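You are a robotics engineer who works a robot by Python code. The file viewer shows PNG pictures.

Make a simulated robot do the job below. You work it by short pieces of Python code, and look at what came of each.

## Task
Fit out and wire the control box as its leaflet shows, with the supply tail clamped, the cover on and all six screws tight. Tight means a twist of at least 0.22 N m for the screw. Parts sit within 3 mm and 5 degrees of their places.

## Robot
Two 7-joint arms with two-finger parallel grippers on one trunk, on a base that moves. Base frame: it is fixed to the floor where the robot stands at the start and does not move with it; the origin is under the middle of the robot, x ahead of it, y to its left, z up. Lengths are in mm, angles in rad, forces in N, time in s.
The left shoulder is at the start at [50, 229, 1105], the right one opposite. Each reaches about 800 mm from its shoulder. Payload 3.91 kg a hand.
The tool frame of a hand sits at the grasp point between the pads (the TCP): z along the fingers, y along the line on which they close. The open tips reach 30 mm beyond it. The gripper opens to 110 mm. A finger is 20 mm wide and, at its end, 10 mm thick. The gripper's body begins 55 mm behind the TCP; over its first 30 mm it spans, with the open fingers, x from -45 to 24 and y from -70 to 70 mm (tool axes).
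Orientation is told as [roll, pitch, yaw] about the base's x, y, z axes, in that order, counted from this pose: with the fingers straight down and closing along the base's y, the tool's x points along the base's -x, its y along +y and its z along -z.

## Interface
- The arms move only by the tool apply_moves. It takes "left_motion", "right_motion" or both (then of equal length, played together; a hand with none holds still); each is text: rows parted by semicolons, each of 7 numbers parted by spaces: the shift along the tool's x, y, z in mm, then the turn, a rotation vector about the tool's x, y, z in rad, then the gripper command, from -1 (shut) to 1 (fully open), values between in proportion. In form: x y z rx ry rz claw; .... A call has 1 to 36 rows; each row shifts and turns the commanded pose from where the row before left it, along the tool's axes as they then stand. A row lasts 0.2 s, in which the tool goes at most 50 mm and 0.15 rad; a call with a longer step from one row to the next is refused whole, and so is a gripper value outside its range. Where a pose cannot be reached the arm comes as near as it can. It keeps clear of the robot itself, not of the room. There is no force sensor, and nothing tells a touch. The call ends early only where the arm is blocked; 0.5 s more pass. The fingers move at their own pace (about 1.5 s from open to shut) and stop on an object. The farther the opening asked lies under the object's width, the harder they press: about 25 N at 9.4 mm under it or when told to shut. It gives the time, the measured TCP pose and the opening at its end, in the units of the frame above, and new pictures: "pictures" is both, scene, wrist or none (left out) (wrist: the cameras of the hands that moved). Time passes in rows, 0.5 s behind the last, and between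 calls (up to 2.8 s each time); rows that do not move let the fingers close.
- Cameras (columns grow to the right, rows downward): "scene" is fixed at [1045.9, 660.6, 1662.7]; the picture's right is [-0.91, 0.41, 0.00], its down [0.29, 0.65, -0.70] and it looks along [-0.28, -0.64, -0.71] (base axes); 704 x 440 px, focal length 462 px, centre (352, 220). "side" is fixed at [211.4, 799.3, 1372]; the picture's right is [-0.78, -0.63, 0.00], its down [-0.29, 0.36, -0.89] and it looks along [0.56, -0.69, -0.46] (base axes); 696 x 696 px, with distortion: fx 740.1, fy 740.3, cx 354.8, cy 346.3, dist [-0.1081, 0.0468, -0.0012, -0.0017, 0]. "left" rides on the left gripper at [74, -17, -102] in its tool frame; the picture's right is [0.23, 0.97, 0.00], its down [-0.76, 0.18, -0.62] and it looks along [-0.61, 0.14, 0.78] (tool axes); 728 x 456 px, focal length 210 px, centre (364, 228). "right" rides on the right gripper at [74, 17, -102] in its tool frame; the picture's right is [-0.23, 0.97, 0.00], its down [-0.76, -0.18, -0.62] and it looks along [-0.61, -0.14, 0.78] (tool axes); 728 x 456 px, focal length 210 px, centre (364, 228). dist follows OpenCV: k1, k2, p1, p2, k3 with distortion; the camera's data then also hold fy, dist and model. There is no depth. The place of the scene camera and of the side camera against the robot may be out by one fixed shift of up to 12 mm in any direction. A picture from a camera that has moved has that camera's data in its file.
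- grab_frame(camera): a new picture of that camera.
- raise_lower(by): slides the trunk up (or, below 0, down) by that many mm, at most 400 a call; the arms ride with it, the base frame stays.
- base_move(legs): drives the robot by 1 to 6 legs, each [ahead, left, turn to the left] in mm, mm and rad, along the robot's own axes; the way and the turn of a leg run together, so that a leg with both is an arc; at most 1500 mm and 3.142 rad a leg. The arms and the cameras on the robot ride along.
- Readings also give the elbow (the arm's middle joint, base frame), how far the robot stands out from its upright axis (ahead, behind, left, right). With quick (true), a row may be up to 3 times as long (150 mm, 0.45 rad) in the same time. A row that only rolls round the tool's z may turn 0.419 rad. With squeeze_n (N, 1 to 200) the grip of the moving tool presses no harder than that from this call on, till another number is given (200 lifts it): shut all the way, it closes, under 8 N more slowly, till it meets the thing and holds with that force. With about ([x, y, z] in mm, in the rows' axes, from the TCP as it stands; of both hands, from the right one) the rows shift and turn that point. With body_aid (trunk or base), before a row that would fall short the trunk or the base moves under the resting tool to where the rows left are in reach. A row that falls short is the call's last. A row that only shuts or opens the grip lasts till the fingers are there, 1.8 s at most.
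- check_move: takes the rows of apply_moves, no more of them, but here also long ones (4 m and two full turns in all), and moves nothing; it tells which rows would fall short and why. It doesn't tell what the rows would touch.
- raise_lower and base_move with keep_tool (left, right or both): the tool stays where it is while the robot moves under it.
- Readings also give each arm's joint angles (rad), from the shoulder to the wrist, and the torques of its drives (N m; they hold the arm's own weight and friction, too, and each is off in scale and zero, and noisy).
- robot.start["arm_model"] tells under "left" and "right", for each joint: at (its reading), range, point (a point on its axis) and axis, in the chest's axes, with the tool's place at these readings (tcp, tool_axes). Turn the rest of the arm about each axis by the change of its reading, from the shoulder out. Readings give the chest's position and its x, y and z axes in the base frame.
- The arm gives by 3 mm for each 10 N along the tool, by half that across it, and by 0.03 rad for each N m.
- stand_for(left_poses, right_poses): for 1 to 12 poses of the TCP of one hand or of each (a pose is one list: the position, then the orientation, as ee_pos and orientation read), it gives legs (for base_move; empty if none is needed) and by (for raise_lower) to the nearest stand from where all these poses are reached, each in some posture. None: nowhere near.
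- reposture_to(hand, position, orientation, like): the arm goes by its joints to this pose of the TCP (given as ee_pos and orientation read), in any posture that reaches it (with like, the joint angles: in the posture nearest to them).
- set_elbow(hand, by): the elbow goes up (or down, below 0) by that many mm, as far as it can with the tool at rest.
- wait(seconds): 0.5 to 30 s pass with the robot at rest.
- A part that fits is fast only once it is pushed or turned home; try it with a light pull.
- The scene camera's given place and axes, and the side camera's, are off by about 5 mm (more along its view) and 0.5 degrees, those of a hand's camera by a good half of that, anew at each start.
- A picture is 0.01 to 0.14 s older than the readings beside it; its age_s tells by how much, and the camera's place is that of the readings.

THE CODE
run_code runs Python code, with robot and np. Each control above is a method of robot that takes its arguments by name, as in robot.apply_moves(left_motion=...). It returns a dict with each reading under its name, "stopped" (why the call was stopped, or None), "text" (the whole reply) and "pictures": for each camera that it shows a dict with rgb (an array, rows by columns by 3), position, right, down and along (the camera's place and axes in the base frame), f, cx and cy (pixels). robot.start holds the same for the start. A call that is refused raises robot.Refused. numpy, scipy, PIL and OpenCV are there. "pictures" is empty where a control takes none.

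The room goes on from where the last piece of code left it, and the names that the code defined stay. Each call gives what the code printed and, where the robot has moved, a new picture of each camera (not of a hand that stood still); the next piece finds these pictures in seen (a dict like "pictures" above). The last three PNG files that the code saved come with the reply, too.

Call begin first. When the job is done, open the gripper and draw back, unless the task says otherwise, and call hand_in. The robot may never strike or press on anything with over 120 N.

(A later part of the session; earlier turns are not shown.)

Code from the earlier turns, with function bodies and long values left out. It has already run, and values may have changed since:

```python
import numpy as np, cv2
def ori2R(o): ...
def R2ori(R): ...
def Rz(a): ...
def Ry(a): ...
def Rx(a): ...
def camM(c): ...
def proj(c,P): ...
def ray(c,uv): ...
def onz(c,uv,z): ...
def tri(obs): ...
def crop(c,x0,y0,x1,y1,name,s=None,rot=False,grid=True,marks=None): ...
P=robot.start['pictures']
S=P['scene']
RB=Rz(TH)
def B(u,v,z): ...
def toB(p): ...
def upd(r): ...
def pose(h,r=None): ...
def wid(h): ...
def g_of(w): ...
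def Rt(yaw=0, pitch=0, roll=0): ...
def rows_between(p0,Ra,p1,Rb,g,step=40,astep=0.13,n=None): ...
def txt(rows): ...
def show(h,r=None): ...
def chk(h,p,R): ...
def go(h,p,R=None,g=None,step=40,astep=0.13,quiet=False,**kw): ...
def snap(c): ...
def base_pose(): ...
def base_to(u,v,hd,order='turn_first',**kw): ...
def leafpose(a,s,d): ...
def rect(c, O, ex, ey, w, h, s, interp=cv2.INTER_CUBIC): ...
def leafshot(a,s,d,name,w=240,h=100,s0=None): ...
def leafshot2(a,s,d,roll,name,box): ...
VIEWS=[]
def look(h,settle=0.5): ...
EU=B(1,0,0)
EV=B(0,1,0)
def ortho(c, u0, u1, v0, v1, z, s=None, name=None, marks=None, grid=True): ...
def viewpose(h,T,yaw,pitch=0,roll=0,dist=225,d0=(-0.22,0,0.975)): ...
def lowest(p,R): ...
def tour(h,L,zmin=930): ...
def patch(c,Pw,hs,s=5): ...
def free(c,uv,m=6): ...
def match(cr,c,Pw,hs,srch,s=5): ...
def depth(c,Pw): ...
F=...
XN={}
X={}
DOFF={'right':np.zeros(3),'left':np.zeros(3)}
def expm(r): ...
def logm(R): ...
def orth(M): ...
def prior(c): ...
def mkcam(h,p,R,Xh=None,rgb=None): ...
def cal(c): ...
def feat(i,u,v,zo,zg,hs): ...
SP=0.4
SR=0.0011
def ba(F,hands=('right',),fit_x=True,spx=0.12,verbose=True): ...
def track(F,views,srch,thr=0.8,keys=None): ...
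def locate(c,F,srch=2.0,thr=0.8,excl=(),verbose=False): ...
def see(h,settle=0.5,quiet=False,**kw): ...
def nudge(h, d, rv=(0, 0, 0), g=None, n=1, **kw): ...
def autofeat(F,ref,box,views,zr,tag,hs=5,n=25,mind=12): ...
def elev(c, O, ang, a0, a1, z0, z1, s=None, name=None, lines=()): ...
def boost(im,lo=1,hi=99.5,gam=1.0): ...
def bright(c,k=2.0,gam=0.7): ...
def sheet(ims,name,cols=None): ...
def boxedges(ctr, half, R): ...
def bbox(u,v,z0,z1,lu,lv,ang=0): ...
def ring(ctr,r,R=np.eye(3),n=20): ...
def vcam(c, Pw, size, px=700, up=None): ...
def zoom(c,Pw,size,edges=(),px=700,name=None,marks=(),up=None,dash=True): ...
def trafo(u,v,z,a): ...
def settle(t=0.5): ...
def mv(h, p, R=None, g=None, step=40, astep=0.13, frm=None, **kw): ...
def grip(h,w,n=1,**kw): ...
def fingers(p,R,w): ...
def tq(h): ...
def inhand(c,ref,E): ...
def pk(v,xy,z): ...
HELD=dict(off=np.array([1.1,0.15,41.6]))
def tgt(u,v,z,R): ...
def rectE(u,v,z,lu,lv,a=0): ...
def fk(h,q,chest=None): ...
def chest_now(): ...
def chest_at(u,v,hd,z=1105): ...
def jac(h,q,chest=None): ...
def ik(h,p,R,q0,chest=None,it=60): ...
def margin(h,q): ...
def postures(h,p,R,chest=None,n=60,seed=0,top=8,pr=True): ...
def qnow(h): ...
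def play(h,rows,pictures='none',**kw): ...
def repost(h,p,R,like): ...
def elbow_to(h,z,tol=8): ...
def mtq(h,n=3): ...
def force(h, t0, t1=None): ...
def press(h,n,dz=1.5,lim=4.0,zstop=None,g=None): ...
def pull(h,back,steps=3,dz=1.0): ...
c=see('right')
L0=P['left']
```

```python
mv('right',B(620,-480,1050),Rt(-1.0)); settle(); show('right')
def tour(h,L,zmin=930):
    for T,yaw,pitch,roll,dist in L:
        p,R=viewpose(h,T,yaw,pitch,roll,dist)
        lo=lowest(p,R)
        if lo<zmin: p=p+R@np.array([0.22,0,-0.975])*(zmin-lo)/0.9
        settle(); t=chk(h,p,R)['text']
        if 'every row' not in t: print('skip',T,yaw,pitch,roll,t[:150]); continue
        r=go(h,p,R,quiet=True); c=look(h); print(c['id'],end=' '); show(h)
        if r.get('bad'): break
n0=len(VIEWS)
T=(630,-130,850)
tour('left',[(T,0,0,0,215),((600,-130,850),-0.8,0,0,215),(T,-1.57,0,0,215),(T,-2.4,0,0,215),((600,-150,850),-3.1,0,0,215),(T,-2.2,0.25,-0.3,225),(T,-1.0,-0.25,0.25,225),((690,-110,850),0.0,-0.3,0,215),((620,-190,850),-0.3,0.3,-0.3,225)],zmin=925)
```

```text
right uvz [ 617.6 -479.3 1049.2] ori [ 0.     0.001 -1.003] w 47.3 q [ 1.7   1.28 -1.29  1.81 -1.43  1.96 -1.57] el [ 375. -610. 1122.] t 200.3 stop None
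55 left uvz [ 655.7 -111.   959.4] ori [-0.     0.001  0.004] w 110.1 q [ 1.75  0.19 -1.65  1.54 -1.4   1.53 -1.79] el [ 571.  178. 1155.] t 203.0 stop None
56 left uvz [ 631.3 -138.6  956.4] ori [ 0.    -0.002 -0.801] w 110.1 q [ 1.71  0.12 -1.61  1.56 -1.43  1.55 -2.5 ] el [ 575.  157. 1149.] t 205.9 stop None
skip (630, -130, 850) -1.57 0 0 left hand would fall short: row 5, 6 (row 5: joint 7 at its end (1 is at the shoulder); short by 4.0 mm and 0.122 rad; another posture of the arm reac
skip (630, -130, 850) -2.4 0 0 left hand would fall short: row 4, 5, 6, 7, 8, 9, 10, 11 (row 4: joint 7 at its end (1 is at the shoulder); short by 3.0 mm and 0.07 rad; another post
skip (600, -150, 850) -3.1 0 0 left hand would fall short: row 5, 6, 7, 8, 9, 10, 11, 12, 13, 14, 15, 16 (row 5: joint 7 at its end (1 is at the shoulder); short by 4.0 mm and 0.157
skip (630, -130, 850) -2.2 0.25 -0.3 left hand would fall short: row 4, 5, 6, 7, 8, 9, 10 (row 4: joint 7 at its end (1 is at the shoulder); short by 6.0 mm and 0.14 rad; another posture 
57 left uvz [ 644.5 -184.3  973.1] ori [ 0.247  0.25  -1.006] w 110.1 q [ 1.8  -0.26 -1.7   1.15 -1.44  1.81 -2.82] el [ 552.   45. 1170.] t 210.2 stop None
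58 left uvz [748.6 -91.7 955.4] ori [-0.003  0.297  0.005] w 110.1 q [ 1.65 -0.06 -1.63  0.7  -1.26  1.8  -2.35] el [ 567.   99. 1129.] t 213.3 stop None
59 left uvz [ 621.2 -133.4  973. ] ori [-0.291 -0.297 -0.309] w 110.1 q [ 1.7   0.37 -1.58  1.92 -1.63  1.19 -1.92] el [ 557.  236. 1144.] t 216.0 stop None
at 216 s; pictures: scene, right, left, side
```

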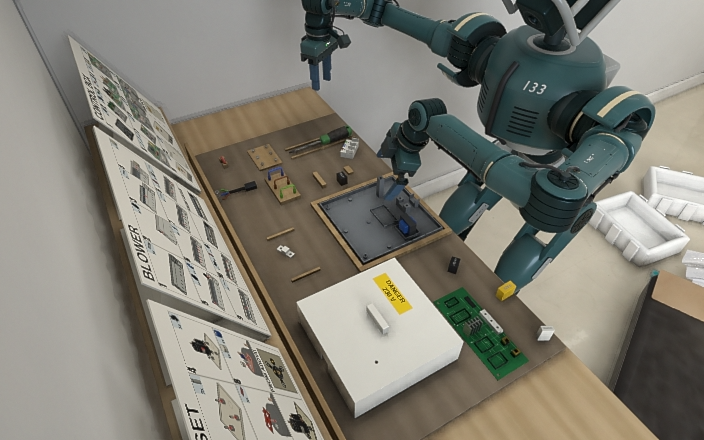

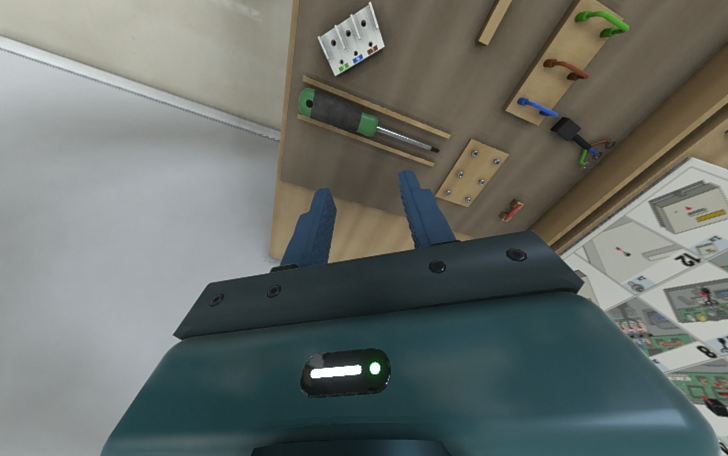

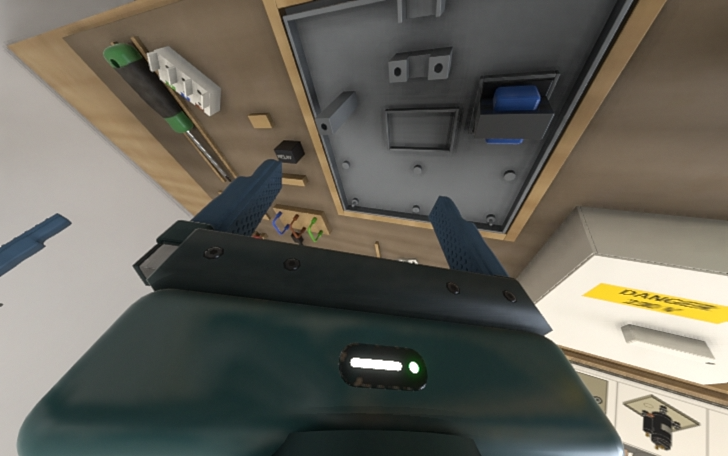

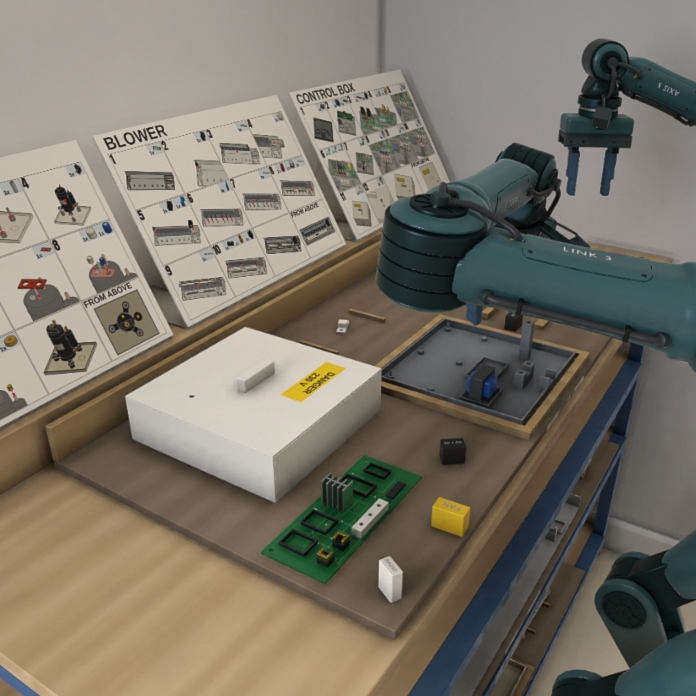

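```python
T=(630,-130,850)
tour('left',[(T,0.8,0,0,215),(T,1.57,0,0,215),(T,2.4,0.15,0.25,225),((610,-140,850),3.1,0,0,215),((680,-100,850),1.9,-0.2,-0.2,215),((620,-20,850),0.8,0,0,235),((600,60,850),0,0,0,235),((600,150,850),0,0,0,225),((630,250,850),0,0,0,215),((540,270,850),0,0,0,215),((620,260,850),1.57,0,0,225),((640,160,850),0.6,0,0,225)],zmin=928)
LI=list(range(n0,len(VIEWS)))
Al=[];Ml=None
for i in LI:
    c=VIEWS[i]; M=c['R'].T@camM(c).T
    if Ml is None: Ml=M
    Al.append(np.r_[c['R'].T@(c['position']-c['tcp']),logm(orth(M@Ml.T))*1000])
Al=np.array(Al)
Aa=np.vstack([np.hstack([np.eye(3),VIEWS[i]['R'].T]) for i in LI]+[np.r_[0,0,0,0,0,0.3][None]]); bb=np.r_[Al[:,:3].ravel(),0]
x=np.linalg.lstsq(Aa,bb,rcond=None)[0]; print(x.round(2),(Aa@x-bb)[:-1].reshape(-1,3).std(0))
XN['left']=(x[:3].copy(),expm(Al[:,3:].mean(0)/1000)@orth(Ml)); DOFF['left']=x[3:].copy(); X['left']=XN['left']
```

```text
60 left uvz [637.8 -99.5 958.9] ori [-0.005  0.003  0.807] w 110.1 q [ 1.79  0.24 -1.69  1.66 -1.36  1.48 -0.94] el [ 563.  192. 1169.] t 219.3 stop None
61 left uvz [ 613.  -102.9  957.7] ori [-0.002 -0.003  1.566] w 110.1 q [ 1.83  0.23 -1.72  1.73 -1.33  1.45 -0.11] el [ 563.  191. 1180.] t 221.9 stop None
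62 left uvz [ 634.4 -116.9  974.1] ori [ 0.257 -0.154  2.402] w 110.1 q [ 1.81  0.17 -1.73  1.42 -1.02  1.51  0.48] el [ 568.  174. 1173.] t 224.9 stop None
63 left uvz [ 582.6 -154.5  956.9] ori [0.002 0.007 3.098] w 110.1 q [ 2.    0.04 -1.87  1.7  -1.16  1.26  1.48] el [ 550.  130. 1232.] t 227.5 stop None
64 left uvz [624.7 -71.9 973.7] ori [-0.199  0.194  1.902] w 110.1 q [ 2.01  0.39 -1.86  1.98 -1.48  1.19  0.34] el [ 530.  241. 1227.] t 230.9 stop None
65 left uvz [622.3   8.  977.6] ori [-0.005  0.001  0.801] w 110.1 q [ 1.94  0.57 -1.8   1.91 -1.29  1.44 -1.05] el [ 517.  288. 1201.] t 234.0 stop None
66 left uvz [621.8  76.  977.8] ori [-0.001  0.     0.003] w 110.1 q [ 1.91  0.78 -1.76  1.98 -1.33  1.52 -1.97] el [ 487.  343. 1177.] t 236.8 stop None
67 left uvz [626.2 168.9 967.9] ori [ 0.002  0.    -0.005] w 110.1 q [ 1.91  1.04 -1.8   1.99 -1.39  1.56 -2.22] el [ 428.  399. 1156.] t 238.8 stop None
68 left uvz [654.6 267.  957.7] ori [ 0.002  0.    -0.005] w 110.1 q [ 1.9   1.18 -1.84  1.8  -1.44  1.58 -2.55] el [ 393.  418. 1144.] t 240.8 stop None
69 left uvz [566.5 287.3 957.7] ori [ 0.001 -0.002  0.006] w 110.1 q [ 1.92  1.47 -1.79  2.1  -1.48  1.66 -2.51] el [ 315.  444. 1118.] t 242.8 stop None
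70 left uvz [604.6 283.1 968. ] ori [0.006 0.005 1.571] w 110.1 q [ 1.92  1.35 -1.79  1.96 -1.45  1.66 -0.97] el [ 348.  439. 1132.] t 246.8 stop None
71 left uvz [650.1 188.3 968. ] ori [ 0.001 -0.004  0.601] w 110.1 q [ 1.88  1.04 -1.8   1.89 -1.41  1.56 -1.71] el [ 433.  396. 1157.] t 249.8 stop None
[  73.43  -17.11 -103.46   -0.47   -0.16   -0.91] [0.80343595 0.91537322 0.74250129]
at 250 s; pictures: scene, left, side
```

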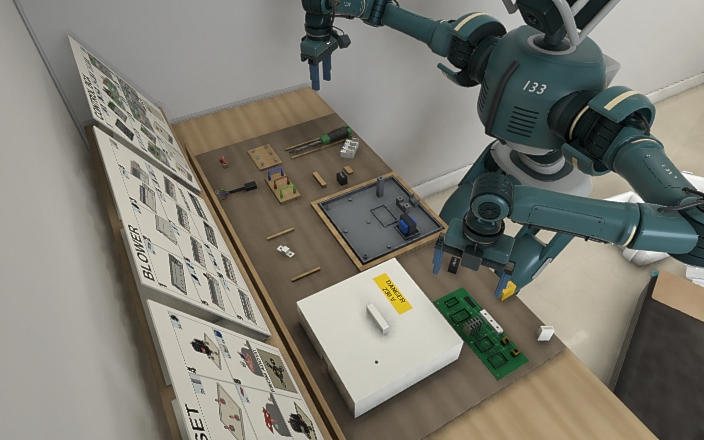

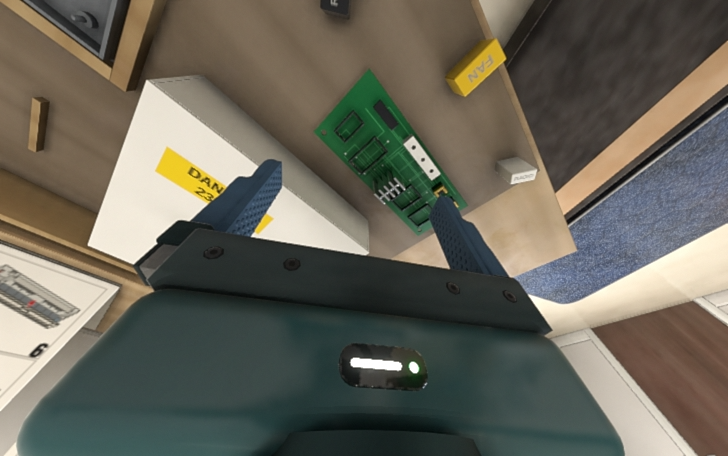

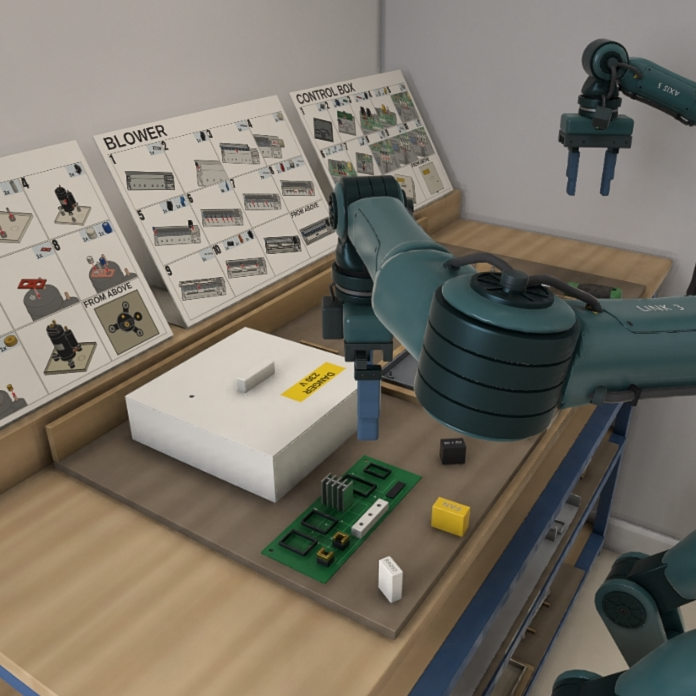

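```python
WOFF={'right':np.zeros(3),'left':np.zeros(3)}
def prior(c):
    h=c['hand']; tn,Mn=XN[h]; R2=orth(camM(c)).T@Mn.T
    R=c['R']@expm(logm(c['R'].T@R2)/2)
    p2=c['position']-DOFF[h]-R@tn
    return (c['tcp']+p2)/2+WOFF[h],R
live=[k for k,f in F.items() if not f.get('dead')]
track(F,LI,4.5,thr=0.85,keys=['post','clL','clR','relay','wb','t1','t2','t3','lb1','lb2','lb3'])
print({k:[i for i in F[k]['obs'] if i in LI] for k in ['post','clL','clR','relay','wb','t1','lb1']})
def left_round():
    bad=ba(F,hands=('right','left'))
    d=np.mean([VIEWS[i]['est'][0]-prior(VIEWS[i])[0] for i in LI if 'est' in VIEWS[i]],0); WOFF['left']+=d*1.5; print('woff',WOFF['left'].round(2),bad)
for it in range(3): left_round()
track(F,LI,2,thr=0.85,keys=live)
for it in range(4): left_round()
for k in ['post','clL','clR','relay','t1']: print(k,toB(F[k]['P']).round(2),len(F[k]['obs']))
ml=np.median(np.array([VIEWS[i]['rgb'] for i in LI]),0).astype(np.uint8)
crop(ml,180,140,540,300,'b.png',s=4,marks=proj(mkcam('left',np.zeros(3),np.eye(3)),[[x,y,z] for x in(-10,10) for y in(-55,55) for z in (30,0)]))
ortho(bright(cal(68),1.2,.9),590,720,140,370,833,name='a.png');
ortho(bright(cal(69),1.2,.9),500,640,170,370,858,name='c.png');
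```

```text
{'post': [55, 59, 61, 62, 63, 64], 'clL': [55, 56, 57, 59, 60, 61, 62, 63, 64, 66], 'clR': [55, 56, 57, 59, 60, 61, 62, 63, 64, 66], 'relay': [55, 58, 63], 'wb': [55, 58], 't1': [], 'lb1': []}
n 181 median px 0.064 90% 0.141 pose dev [0.88 1.01 0.89 0.45 0.38 0.36]
right t [  72.66   15.88 -103.58] rot mrad [-1.89 -4.07  1.67] sd [0.17 0.17 0.47 0.56 0.62 0.76]
left t [  72.42  -15.37 -104.27] rot mrad [-2.82 -2.14 -0.22] sd [0.28 0.25 0.49 1.   1.24 0.88]
woff [-0.08 -0.12 -0.06] [('tr13_2', 14, 1.09)]
n 181 median px 0.063 90% 0.141 pose dev [0.86 0.99 0.89 0.45 0.38 0.36]
right t [  72.66   15.85 -103.5 ] rot mrad [-1.9  -4.06  1.51] sd [0.17 0.17 0.47 0.56 0.62 0.76]
left t [  72.39  -15.37 -104.24] rot mrad [-2.81 -2.16 -0.37] sd [0.28 0.25 0.49 1.   1.24 0.88]
woff [-0.13 -0.18 -0.11] [('tr13_2', 14, 1.09)]
n 181 median px 0.063 90% 0.141 pose dev [0.86 0.98 0.89 0.45 0.38 0.36]
right t [  72.67   15.83 -103.45] rot mrad [-1.9  -4.06  1.43] sd [0.17 0.17 0.47 0.56 0.62 0.76]
left t [  72.37  -15.36 -104.23] rot mrad [-2.81 -2.17 -0.45] sd [0.28 0.25 0.49 1.   1.24 0.88]
woff [-0.16 -0.22 -0.16] [('tr13_2', 14, 1.09)]
n 237 median px 0.08 90% 0.245 pose dev [0.87 1.01 0.93 0.53 0.39 0.54]
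right t [  72.65   15.96 -103.51] rot mrad [-1.3  -4.01  1.28] sd [0.16 0.16 0.46 0.52 0.58 0.72]
left t [  72.42  -15.47 -104.29] rot mrad [-3.32 -2.28  0.32] sd [0.2  0.18 0.47 0.6  0.78 0.76]
woff [-0.14 -0.26 -0.22] [('tr15_9', 57, 0.87), ('tr15_9', 60, 0.65), ('tr15_11', 60, 0.92), ('tr15_12', 55, 0.67), ('tr15_12', 61, 1.33), ('tr15_12', 65, 1.46), ('tr13_2', 13, 1.0), ('tr13_2', 6, 0.52)]
n 237 median px 0.08 90% 0.244 pose dev [0.87 1.01 0.93 0.53 0.39 0.54]
right t [  72.65   15.95 -103.47] rot mrad [-1.3  -4.01  1.3 ] sd [0.16 0.16 0.46 0.52 0.58 0.72]
left t [  72.41  -15.47 -104.31] rot mrad [-3.31 -2.27  0.35] sd [0.2  0.18 0.47 0.6  0.78 0.76]
woff [-0.14 -0.29 -0.27] [('tr15_9', 57, 0.87), ('tr15_9', 60, 0.65), ('tr15_11', 60, 0.92), ('tr15_12', 55, 0.67), ('tr15_12', 61, 1.33), ('tr15_12', 65, 1.46), ('tr13_2', 13, 1.0), ('tr13_2', 6, 0.52)]
n 237 median px 0.08 90% 0.243 pose dev [0.87 1.01 0.93 0.53 0.39 0.54]
right t [  72.64   15.95 -103.43] rot mrad [-1.3  -4.01  1.32] sd [0.16 0.16 0.46 0.52 0.58 0.72]
left t [  72.41  -15.46 -104.32] rot mrad [-3.31 -2.26  0.36] sd [0.2  0.18 0.47 0.6  0.78 0.76]
woff [-0.13 -0.31 -0.32] [('tr15_9', 57, 0.87), ('tr15_9', 60, 0.65), ('tr15_11', 60, 0.92), ('tr15_12', 55, 0.67), ('tr15_12', 61, 1.33), ('tr15_12', 65, 1.46), ('tr13_2', 13, 1.0), ('tr13_2', 6, 0.52)]
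n 237 median px 0.08 90% 0.243 pose dev [0.87 1.   0.93 0.53 0.39 0.54]
right t [  72.64   15.94 -103.4 ] rot mrad [-1.3  -4.01  1.33] sd [0.16 0.16 0.46 0.52 0.58 0.72]
left t [  72.4   -15.46 -104.34] rot mrad [-3.31 -2.26  0.38] sd [0.2  0.18 0.47 0.6  0.78 0.76]
woff [-0.13 -0.31 -0.37] [('tr15_9', 57, 0.87), ('tr15_9', 60, 0.65), ('tr15_11', 60, 0.92), ('tr15_12', 55, 0.67), ('tr15_12', 61, 1.33), ('tr15_12', 65, 1.46), ('tr13_2', 13, 1.0), ('tr13_2', 6, 0.52)]
post [ 602.98 -191.9   896.47] 15
clL [ 577.73 -106.78  859.78] 15
clR [ 577.74 -136.85  859.8 ] 19
relay [ 660.56 -291.46  856.92] 12
t1 [ 583.52 -381.18  849.61] 6
at 250 s; pictures: b.png, a.png, c.png
```

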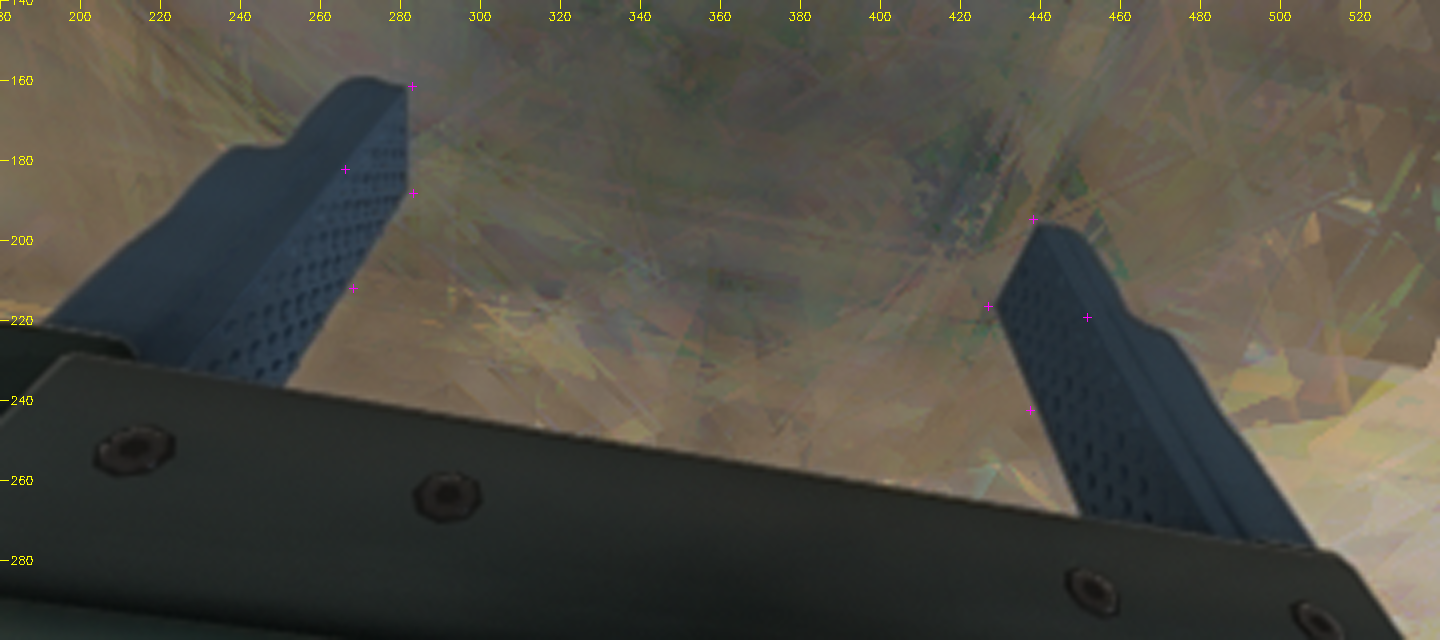

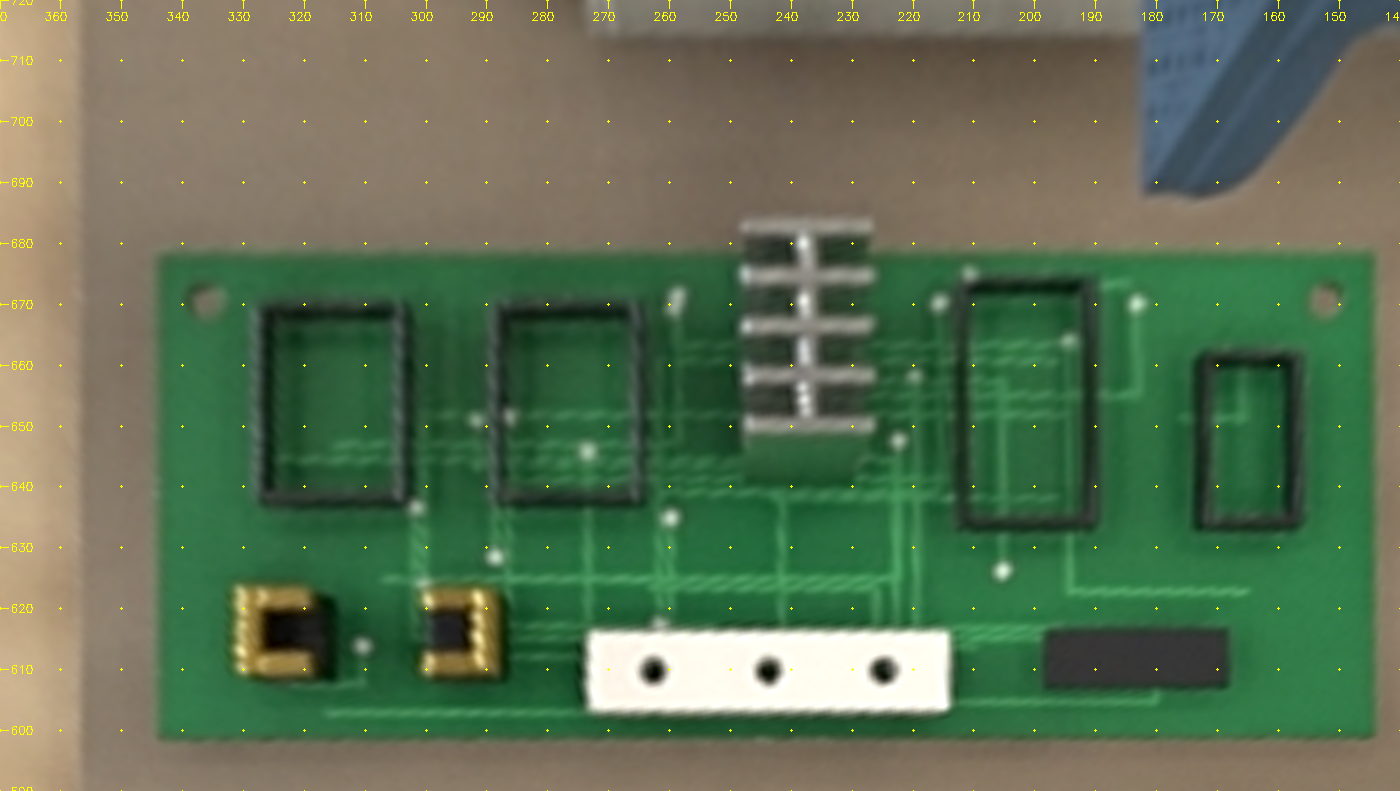

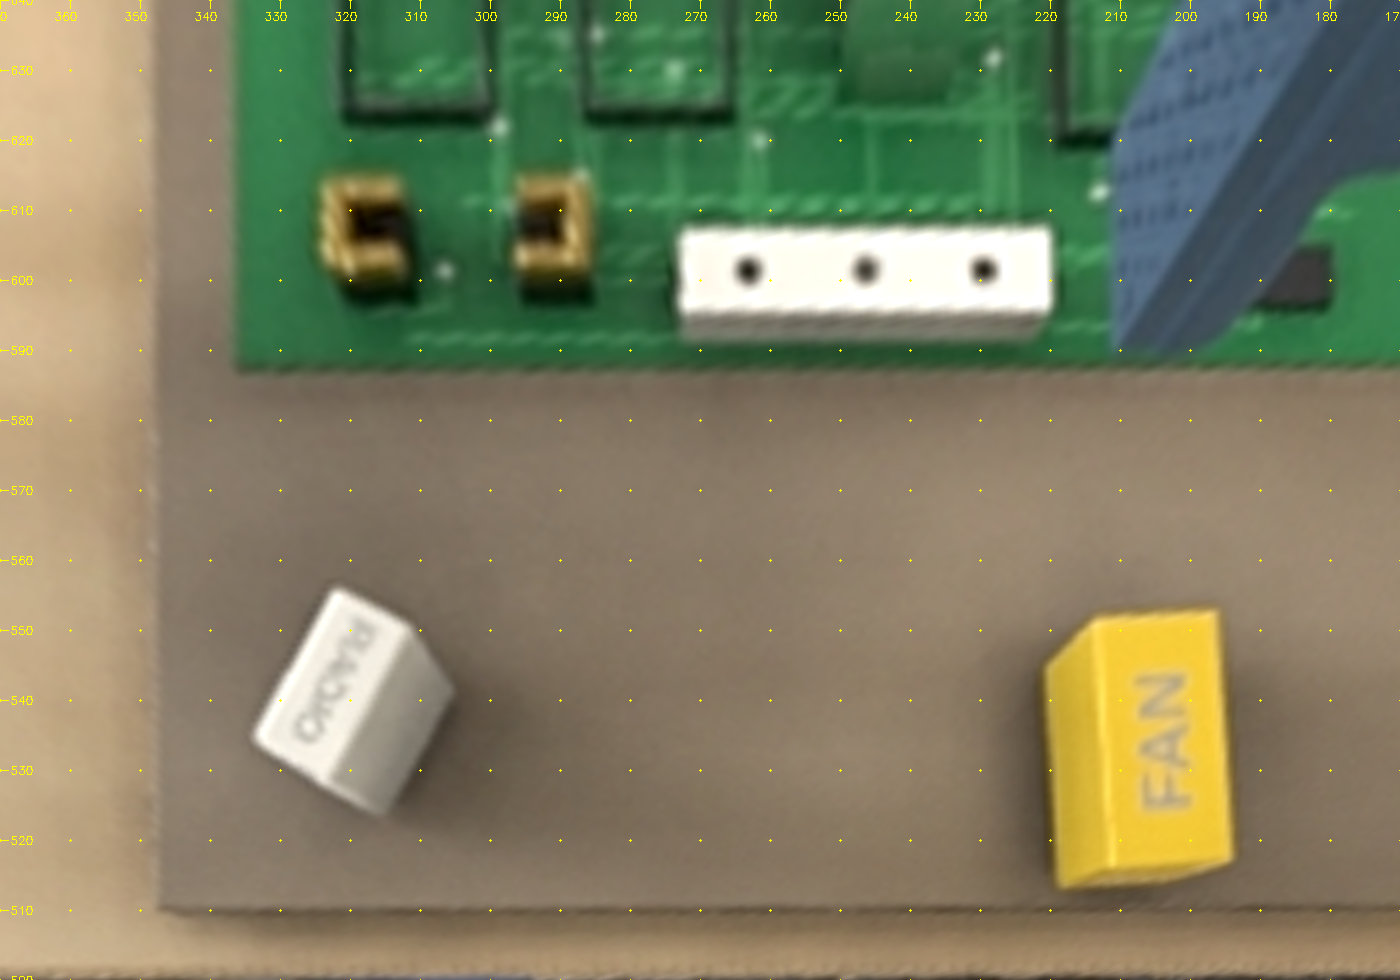

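```python
Sm=np.diag([1.,-1,1]); Dm=np.diag([-1.,1,1])
Mr=X['right'][1]; Mlm=Sm@X['left'][1]@Dm
print('diff mrad',(logm(Mlm@Mr.T)*1000).round(2))
Mavg=expm(logm(Mlm@Mr.T)*0.45)@Mr
print(Mavg.T.round(4))
X['right']=(np.array([72.53,15.72,-102.5]),Mavg); X['left']=(np.array([72.53,-15.72,-102.5]),Sm@Mavg@Dm)
for k in ('tr15_9','tr15_11','tr15_12','tr13_2','padM','padF'): F.pop(k,None)
for it in range(5):
    bad=ba(F,fit_x=False,verbose=it==4)
    d=np.mean([VIEWS[i]['est'][0]-prior(VIEWS[i])[0] for i in LI if 'est' in VIEWS[i]],0); WOFF['left']+=d*1.8
print(WOFF,bad)
for k in ['post','clL','clR','relay','t1','wb']: print(k,toB(F[k]['P']).round(2),len(F[k]['obs']))
sheet([ortho(bright(cal(i),1.8,.9),728,758,v-15,v+15,840.5,s=11) for v in (-30,-213.5) for i in (58,64,55,13)],'a.png',cols=4)
sheet([zoom(bright(cal(i),1.8,.9),B(742.5,v,843),30,px=330) for v in (-30,-213.5) for i in (61,59,55,38)],'b.png',cols=4)
```

```text
diff mrad [ 4.37  2.15 -1.19]
[[-0.2279  0.9737 -0.0002]
 [-0.7594 -0.1779 -0.6258]
 [-0.6094 -0.1425  0.78  ]]
n 197 median px 0.079 90% 0.195 pose dev [1.22 1.42 0.88 0.84 0.67 0.55]
right t [  72.53   15.72 -102.5 ] rot mrad [ 0.66 -3.05  0.79] sd [0. 0. 0. 0. 0. 0.]
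left t [  72.53  -15.72 -102.5 ] rot mrad [-0.91 -3.44 -0.28] sd [0. 0. 0. 0. 0. 0.]
{'right': array([0., 0., 0.]), 'left': array([-0.4583403 , -0.51242028,  0.19213268])} [('tr15_0', 10, 0.57)]
post [ 602.87 -192.21  895.67] 15
clL [ 577.61 -107.25  859.04] 15
clR [ 577.63 -137.27  859.07] 19
relay [ 660.43 -291.7   856.16] 12
t1 [ 583.5  -381.4   848.69] 6
wb [ 712.99 -296.88  843.75] 9
at 250 s; pictures: a.png, b.png
```

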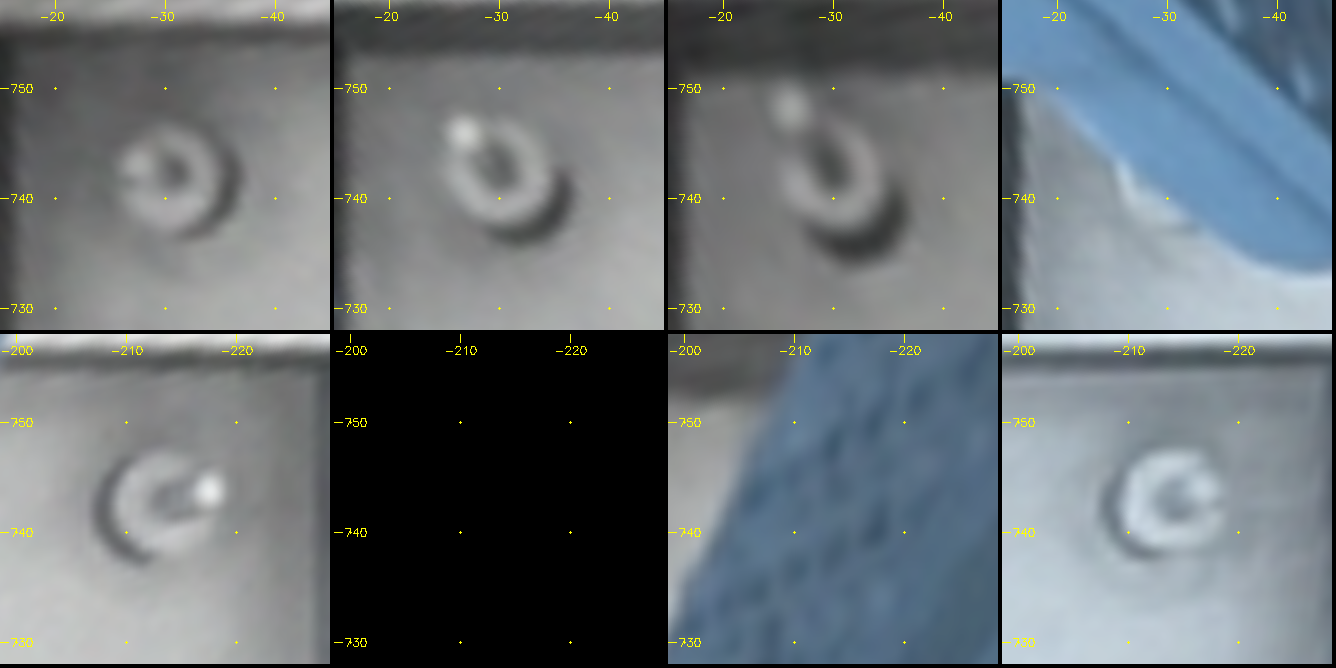

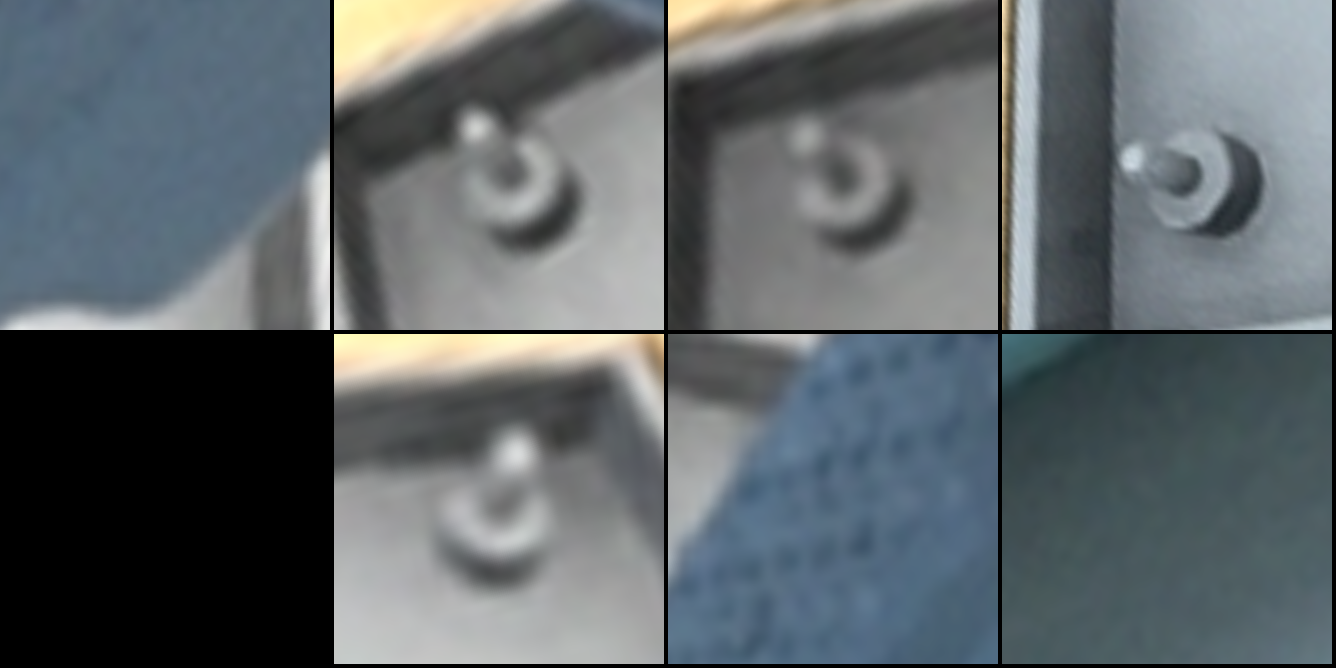

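```python
src=open('lib6.py').read().replace("pri+=list(x[6*a:6*a+6]/np.r_[3,3,3,5,5,5])","pri+=list((x[6*a:6*a+6]-np.r_[0,0,-102.5-XN[h][0][2],0,0,0])/np.r_[3,3,0.02,5,5,5])")
exec(src[src.index('def ba('):src.index('def track(')])
WOFF['left']=np.array([-0.13,-0.3,0.3])
for it in range(5):
    bad=ba(F,hands=('right','left'),verbose=it==4)
    d=np.mean([VIEWS[i]['est'][0]-prior(VIEWS[i])[0] for i in LI if 'est' in VIEWS[i]],0); WOFF['left']+=d*1.8
print(WOFF,bad)
for k in ['post','clL','clR','relay','t1','wb']: print(k,toB(F[k]['P']).round(2),len(F[k]['obs']))
def blob(c,u,v,z,r,sign,s=10):
    # centre of a dark (sign -1) or bright (+1) round spot near (u,v) on the plane z
    for it in range(4):
        im=rect(c,B(u+r,v+r,z),-EV,-EU,2*r,2*r,s).astype(float).mean(2)*sign
        n=im.shape[0]; g=(np.arange(n)+.5)/s-r; gx,gy=np.meshgrid(g,g); rr=np.hypot(gx,gy)
        bg=np.median(im[(rr>0.8*r)&(rr<r)]); pk_=np.percentile(im[rr<0.7*r],90)
        w=np.clip((im-bg)/(pk_-bg+1e-9)-0.25,0,0.4)*(rr<0.9*r)
        if w.sum()==0: return None
        v-=(w*gx).sum()/w.sum(); u-=(w*gy).sum()/w.sum()
    return np.array([u,v,z])
def blob3(views,u,v,z,r,sign):
    for it in range(3):
        ob=[]
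        for i in views:
            c=cal(i); uv=proj(c,B(u,v,z))[0]
            if not free(c,uv,5): continue
            b=blob(c,u,v,z,r,sign)
            if b is not None: ob.append((c,proj(c,B(*b))[0]))
        Pw,e=tri(ob); u,v,z=toB(Pw)
    return np.array([u,v,z]),np.round(e,2)
print('pinL',blob3([58,64,55,59,38,39],742.5,-30,848,2.5,1))
print('pinR',blob3([58,59,13,15,24],742.5,-213.5,848,2.5,1))
# the board's own landmarks, in a map of their own
G={}
for k,(u,v,zg,hs) in {'h1':(610,262.5,843,4),'h2':(610,243.8,843,4),'h3':(610,224.7,843,4),'d1':(626.2,205.2,833,4),'d2':(635,260,833,4),'d3':(670,183,833,4),'d4':(628.4,288.6,833,4),'d5':(647.6,222.2,833,3.5),'d6':(613.8,310.4,833,3),'d7':(645.8,273.5,833,4),'hL':(670.5,336,833,5),'hR':(670.7,152,833,5),'e1':(622.7,194,833,4)}.items():
    G[k]=feat(68,u,v,833,zg,hs)
for sr in (3,2):
    track(G,[67,68,69,70,71],sr,thr=0.8); print(ba(G,fit_x=False))
for k,f in G.items(): print(k,toB(f['P']).round(2),list(f['obs']))
```

```text
n 197 median px 0.073 90% 0.181 pose dev [0.96 1.12 0.87 0.58 0.41 0.54]
right t [  72.67   15.88 -102.5 ] rot mrad [-1.4  -4.21  1.24] sd [0.17 0.17 0.02 0.56 0.6  0.73]
left t [  72.32  -15.49 -102.5 ] rot mrad [-3.29 -2.22 -0.01] sd [0.21 0.19 0.02 0.63 0.81 0.77]
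{'right': array([0., 0., 0.]), 'left': array([-0.18649832, -0.42146501,  0.4447817 ])} []
post [ 602.97 -191.93  895.69] 15
clL [ 577.74 -106.93  859.07] 15
clR [ 577.75 -136.96  859.09] 19
relay [ 660.51 -291.42  856.19] 12
t1 [ 583.52 -381.11  848.84] 6
wb [ 713.06 -296.58  843.8 ] 9
pinL (array([742.07022902, -29.68505364, 848.66282489]), array([0.87, 0.18, 0.23, 0.51, 0.25]))
pinR (array([ 743.16075793, -213.67000228,  847.8812191 ]), array([0.44, 0.37, 0.52, 0.32, 0.34]))
n 54 median px 0.047 90% 0.093 pose dev [0.85 0.82 0.69 0.22 0.32 0.58]
right t [  72.67   15.88 -102.5 ] rot mrad [-1.4  -4.21  1.24] sd [0. 0. 0. 0. 0. 0.]
left t [  72.32  -15.49 -102.5 ] rot mrad [-3.29 -2.22 -0.01] sd [0. 0. 0. 0. 0. 0.]
[]
n 54 median px 0.047 90% 0.096 pose dev [0.85 0.82 0.69 0.21 0.32 0.6 ]
right t [  72.67   15.88 -102.5 ] rot mrad [-1.4  -4.21  1.24] sd [0. 0. 0. 0. 0. 0.]
left t [  72.32  -15.49 -102.5 ] rot mrad [-3.29 -2.22 -0.01] sd [0. 0. 0. 0. 0. 0.]
[]
h1 [609.18 261.8  841.81] [68, 67, 69, 70, 71]
h2 [609.21 243.87 841.97] [68, 67, 69, 70, 71]
h3 [609.2  225.52 841.8 ] [68, 67, 69, 70, 71]
d1 [626.62 204.89 832.21] [68, 67, 70, 71]
d2 [635.35 259.89 831.98] [68, 67, 69, 70, 71]
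d3 [670.71 182.59 832.06] [68, 67, 71]
d4 [628.79 288.56 832.23] [68, 67, 70]
d5 [648.13 221.95 832.19] [68, 67, 69, 70, 71]
d6 [614.1  310.34 832.23] [68, 67, 69, 70]
d7 [646.23 273.41 832.2 ] [68, 67, 69, 70, 71]
hL [671.4  336.72 830.94] [68, 69, 70]
hR [671.95 150.92 830.78] [68, 67, 71]
e1 [623.14 193.73 832.28] [68, 67, 70, 71]
at 250 s; pictures: none, as the robot has not moved
```

```python
sheet([ortho(bright(cal(i),1.1,.9),630,680,215,262,862,s=9) for i in (68,70,67,69,71)],'a.png',cols=3)
sheet([ortho(bright(cal(i),1.1,.9),660,682,v-11,v+11,832.2,s=15) for v in (336,152) for i in (68,70,67,71)],'b.png',cols=4)
c0=mkcam('left',np.zeros(3),np.eye(3))
print(proj(c0,[[-16,97,40],[-16,-87,40],[45,0,30]]))
```

```text
[[467.10522189 225.52098306]
 [241.82840056 181.1297083 ]
 [378.64312651 126.19714532]]
at 250 s; pictures: a.png, b.png
```

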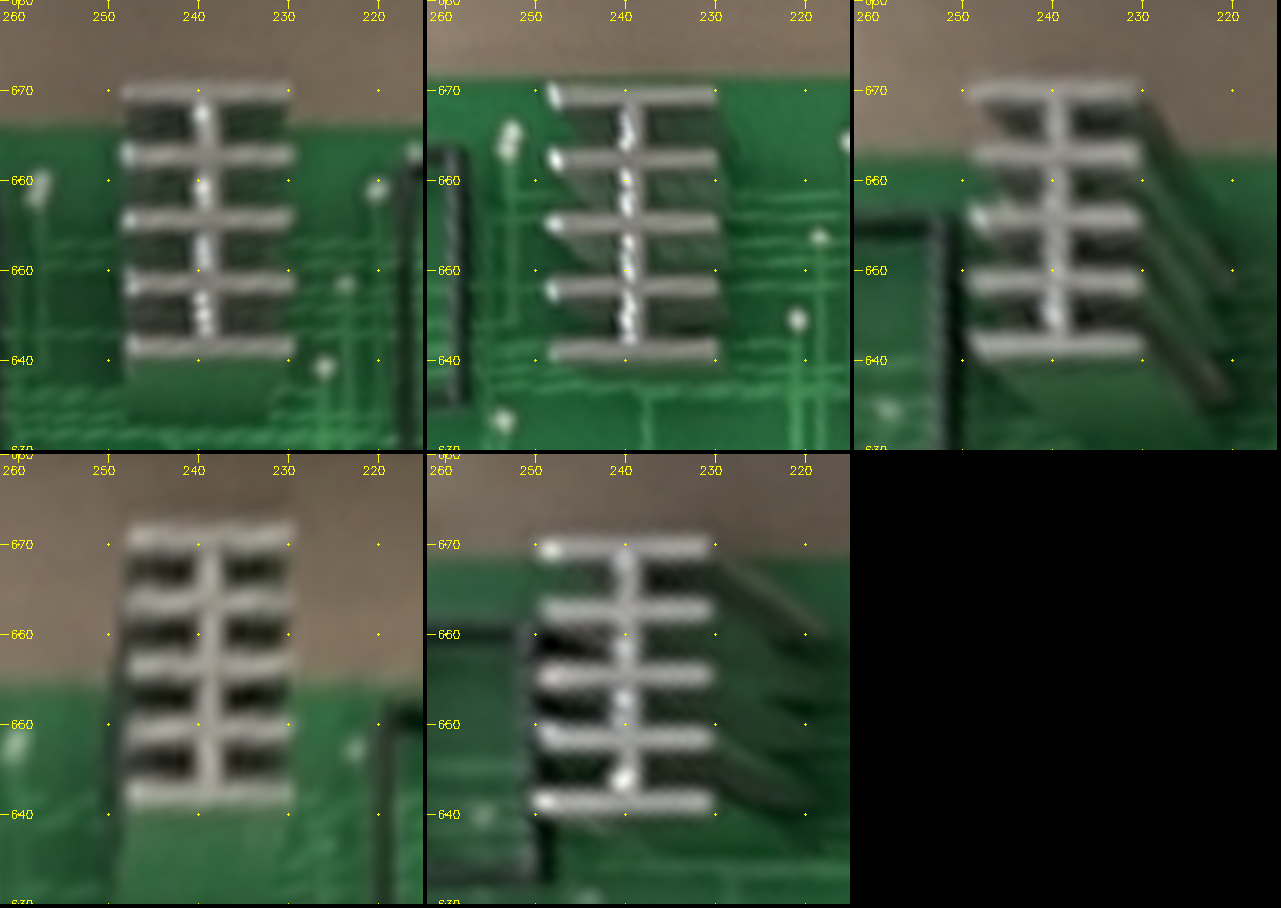

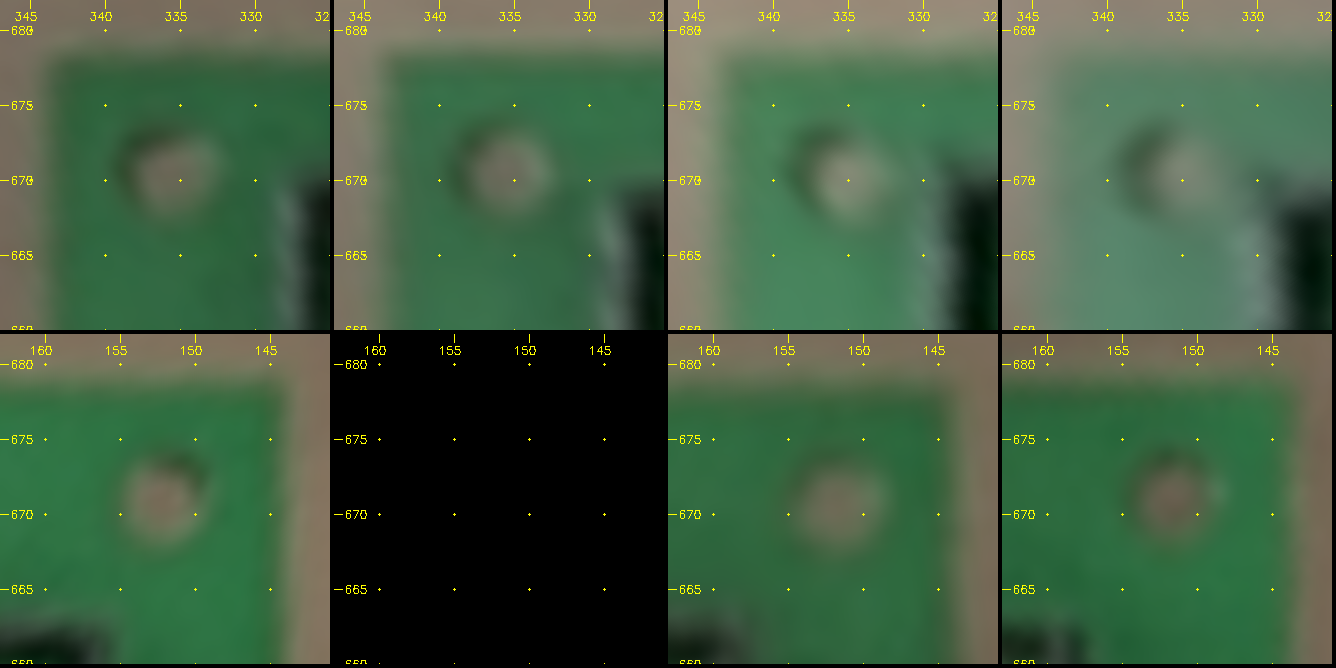

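```python
def see(h,settle=0.5,quiet=False,M=None,**kw):
    c=locate(look(h,settle),F if M is None else M,**kw)
    if not quiet: print('view',c['id'],'tcp',toB(c['tcp']).round(2),'ori',R2ori(RB.T@c['R']).round(4),'w',c['w'],c.get('info',''))
    return c
def free(c,uv,m=6):
    u,v=uv
    if not(m<u<728-m and m<v): return False
    if c['hand']=='left': u=728-u
    if v>283-(u-200)*0.155-m: return False
    w=c.get('w',110); c0=mkcam('right',np.zeros(3),np.eye(3))
    key=round(w)
    if key not in FING:
        FING[key]=[cv2.convexHull(proj(c0,[[x,s*(w/2+d),z] for x in(-10,10) for d,z in[(0,30),(10,30),(0,-55),(22,-55),(17,0)]]).astype(np.float32)) for s in(-1,1)]
    return all(cv2.pointPolygonTest(hh,(float(u),float(v)),True)<-m for hh in FING[key])
FING={}
Rp=Rt(0.003)
mv('left',B(655,238.9,915),Rp,g=g_of(34)); settle(1.0)
c=see('left',M=G); show('left')
zoom(c,B(655,239,850),110,[bbox(655,238.9,832.2,864,30,18,0.003),fingers(B(655,238.9,872),Rp,34)],px=900,name='a.png');
```

```text
view 72 tcp [656.29 238.04 915.54] ori [ 0.0004 -0.      0.0034] w 33.6 lm 13/13 med 0.08 dev [-0.37 -0.05  0.36]
left uvz [656.9 238.5 915.2] ori [0.    0.    0.005] w 33.6 q [ 1.76  1.13 -1.81  1.83 -1.51  1.48 -2.46] el [ 411.  409. 1131.] t 253.1 stop None
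at 253 s; pictures: scene, left, side, a.png
```

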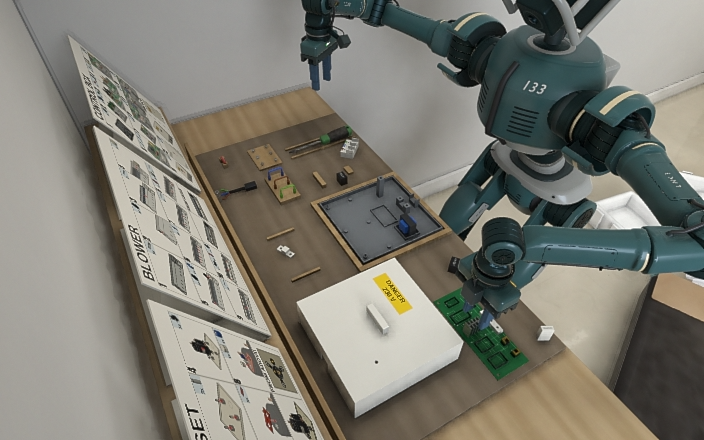

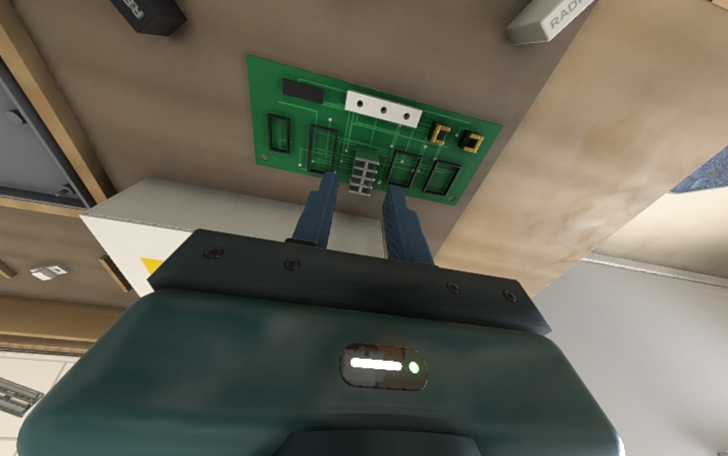

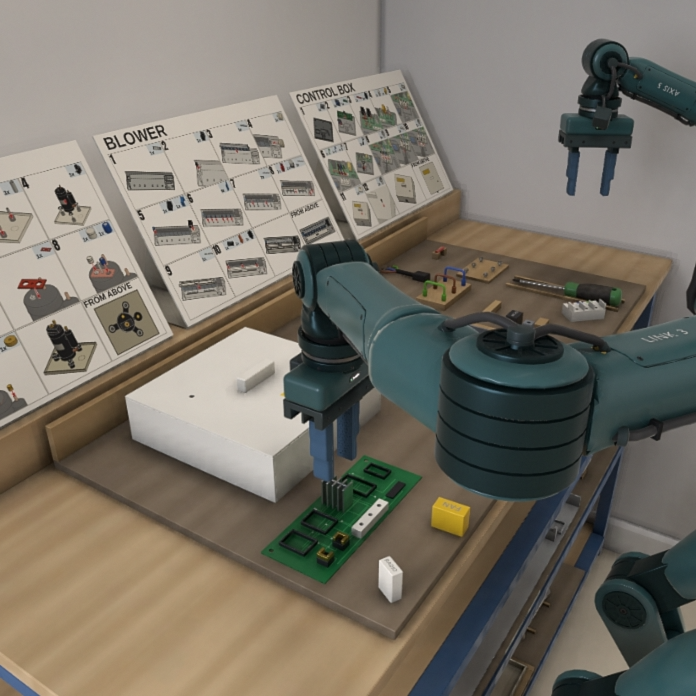

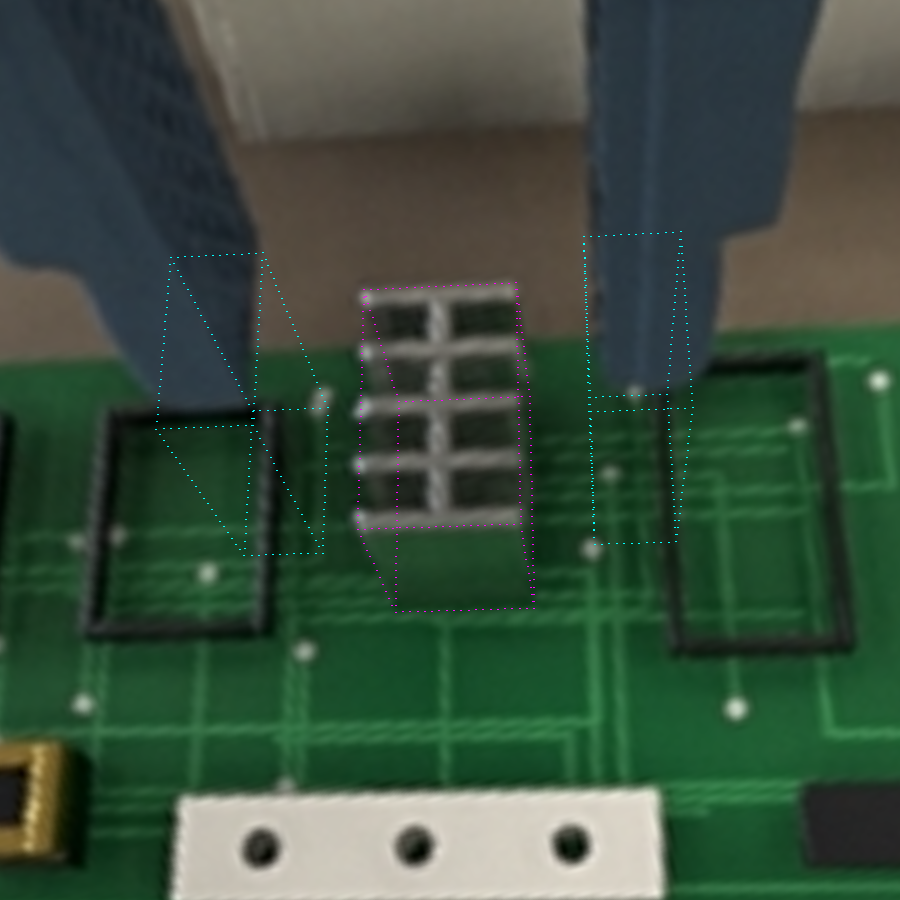

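```python
mv('left',B(655,238.9,873),Rp,frm=c,step=12)
c1=see('left',M=G)
print('w',grip('left',0)); c2=see('left',M=G)
nudge('left',(0,0,15),n=3); nudge('left',(0,0,85),n=3)
def held_pose(h,M,ref,loose=(3,0.02)):
    # where the tool stands relative to the held part's own landmarks M; returns the tool pose in M's frame
    global SP,SR
    c=look(h); fake=dict(c); s0=(SP,SR); SP,SR=loose
    p,R=ref['tcp'],ref['R']; tn,Mn=XN[h]; W=(R@Mn).T
    fake.update(tcp=p-WOFF[h],R=R,position=p-WOFF[h]+R@tn+DOFF[h],right=W[0],down=W[1],along=W[2])
    try: cc=locate(fake,M,srch=2.5)
    finally: SP,SR=s0
    return cc,c
ch,craw=held_pose('left',G,c2)
print('in hand',toB(ch['tcp']).round(2),R2ori(RB.T@ch['R']).round(4),ch['info'])
ortho(ch,590,690,135,355,832.2,name='a.png',marks=[(670.5,335.9),(671,151.7)]);
```

```text
view 73 tcp [654.6  239.05 873.26] ori [0.0005 0.0006 0.0036] w 33.6 lm 10/10 med 0.09 dev [0.3  1.   0.45]
w 17.3
view 74 tcp [654.63 238.57 873.33] ori [-0.0006  0.0009  0.0034] w 17.2 lm 11/11 med 0.08 dev [0.23 0.55 0.44]
in hand [654.77 238.58 873.28] [-0.0019  0.0055  0.0022] lm 12/12 med 0.07 dev [ 0.14  0.   -0.05]
at 259 s; pictures: scene, left, side, a.png
```

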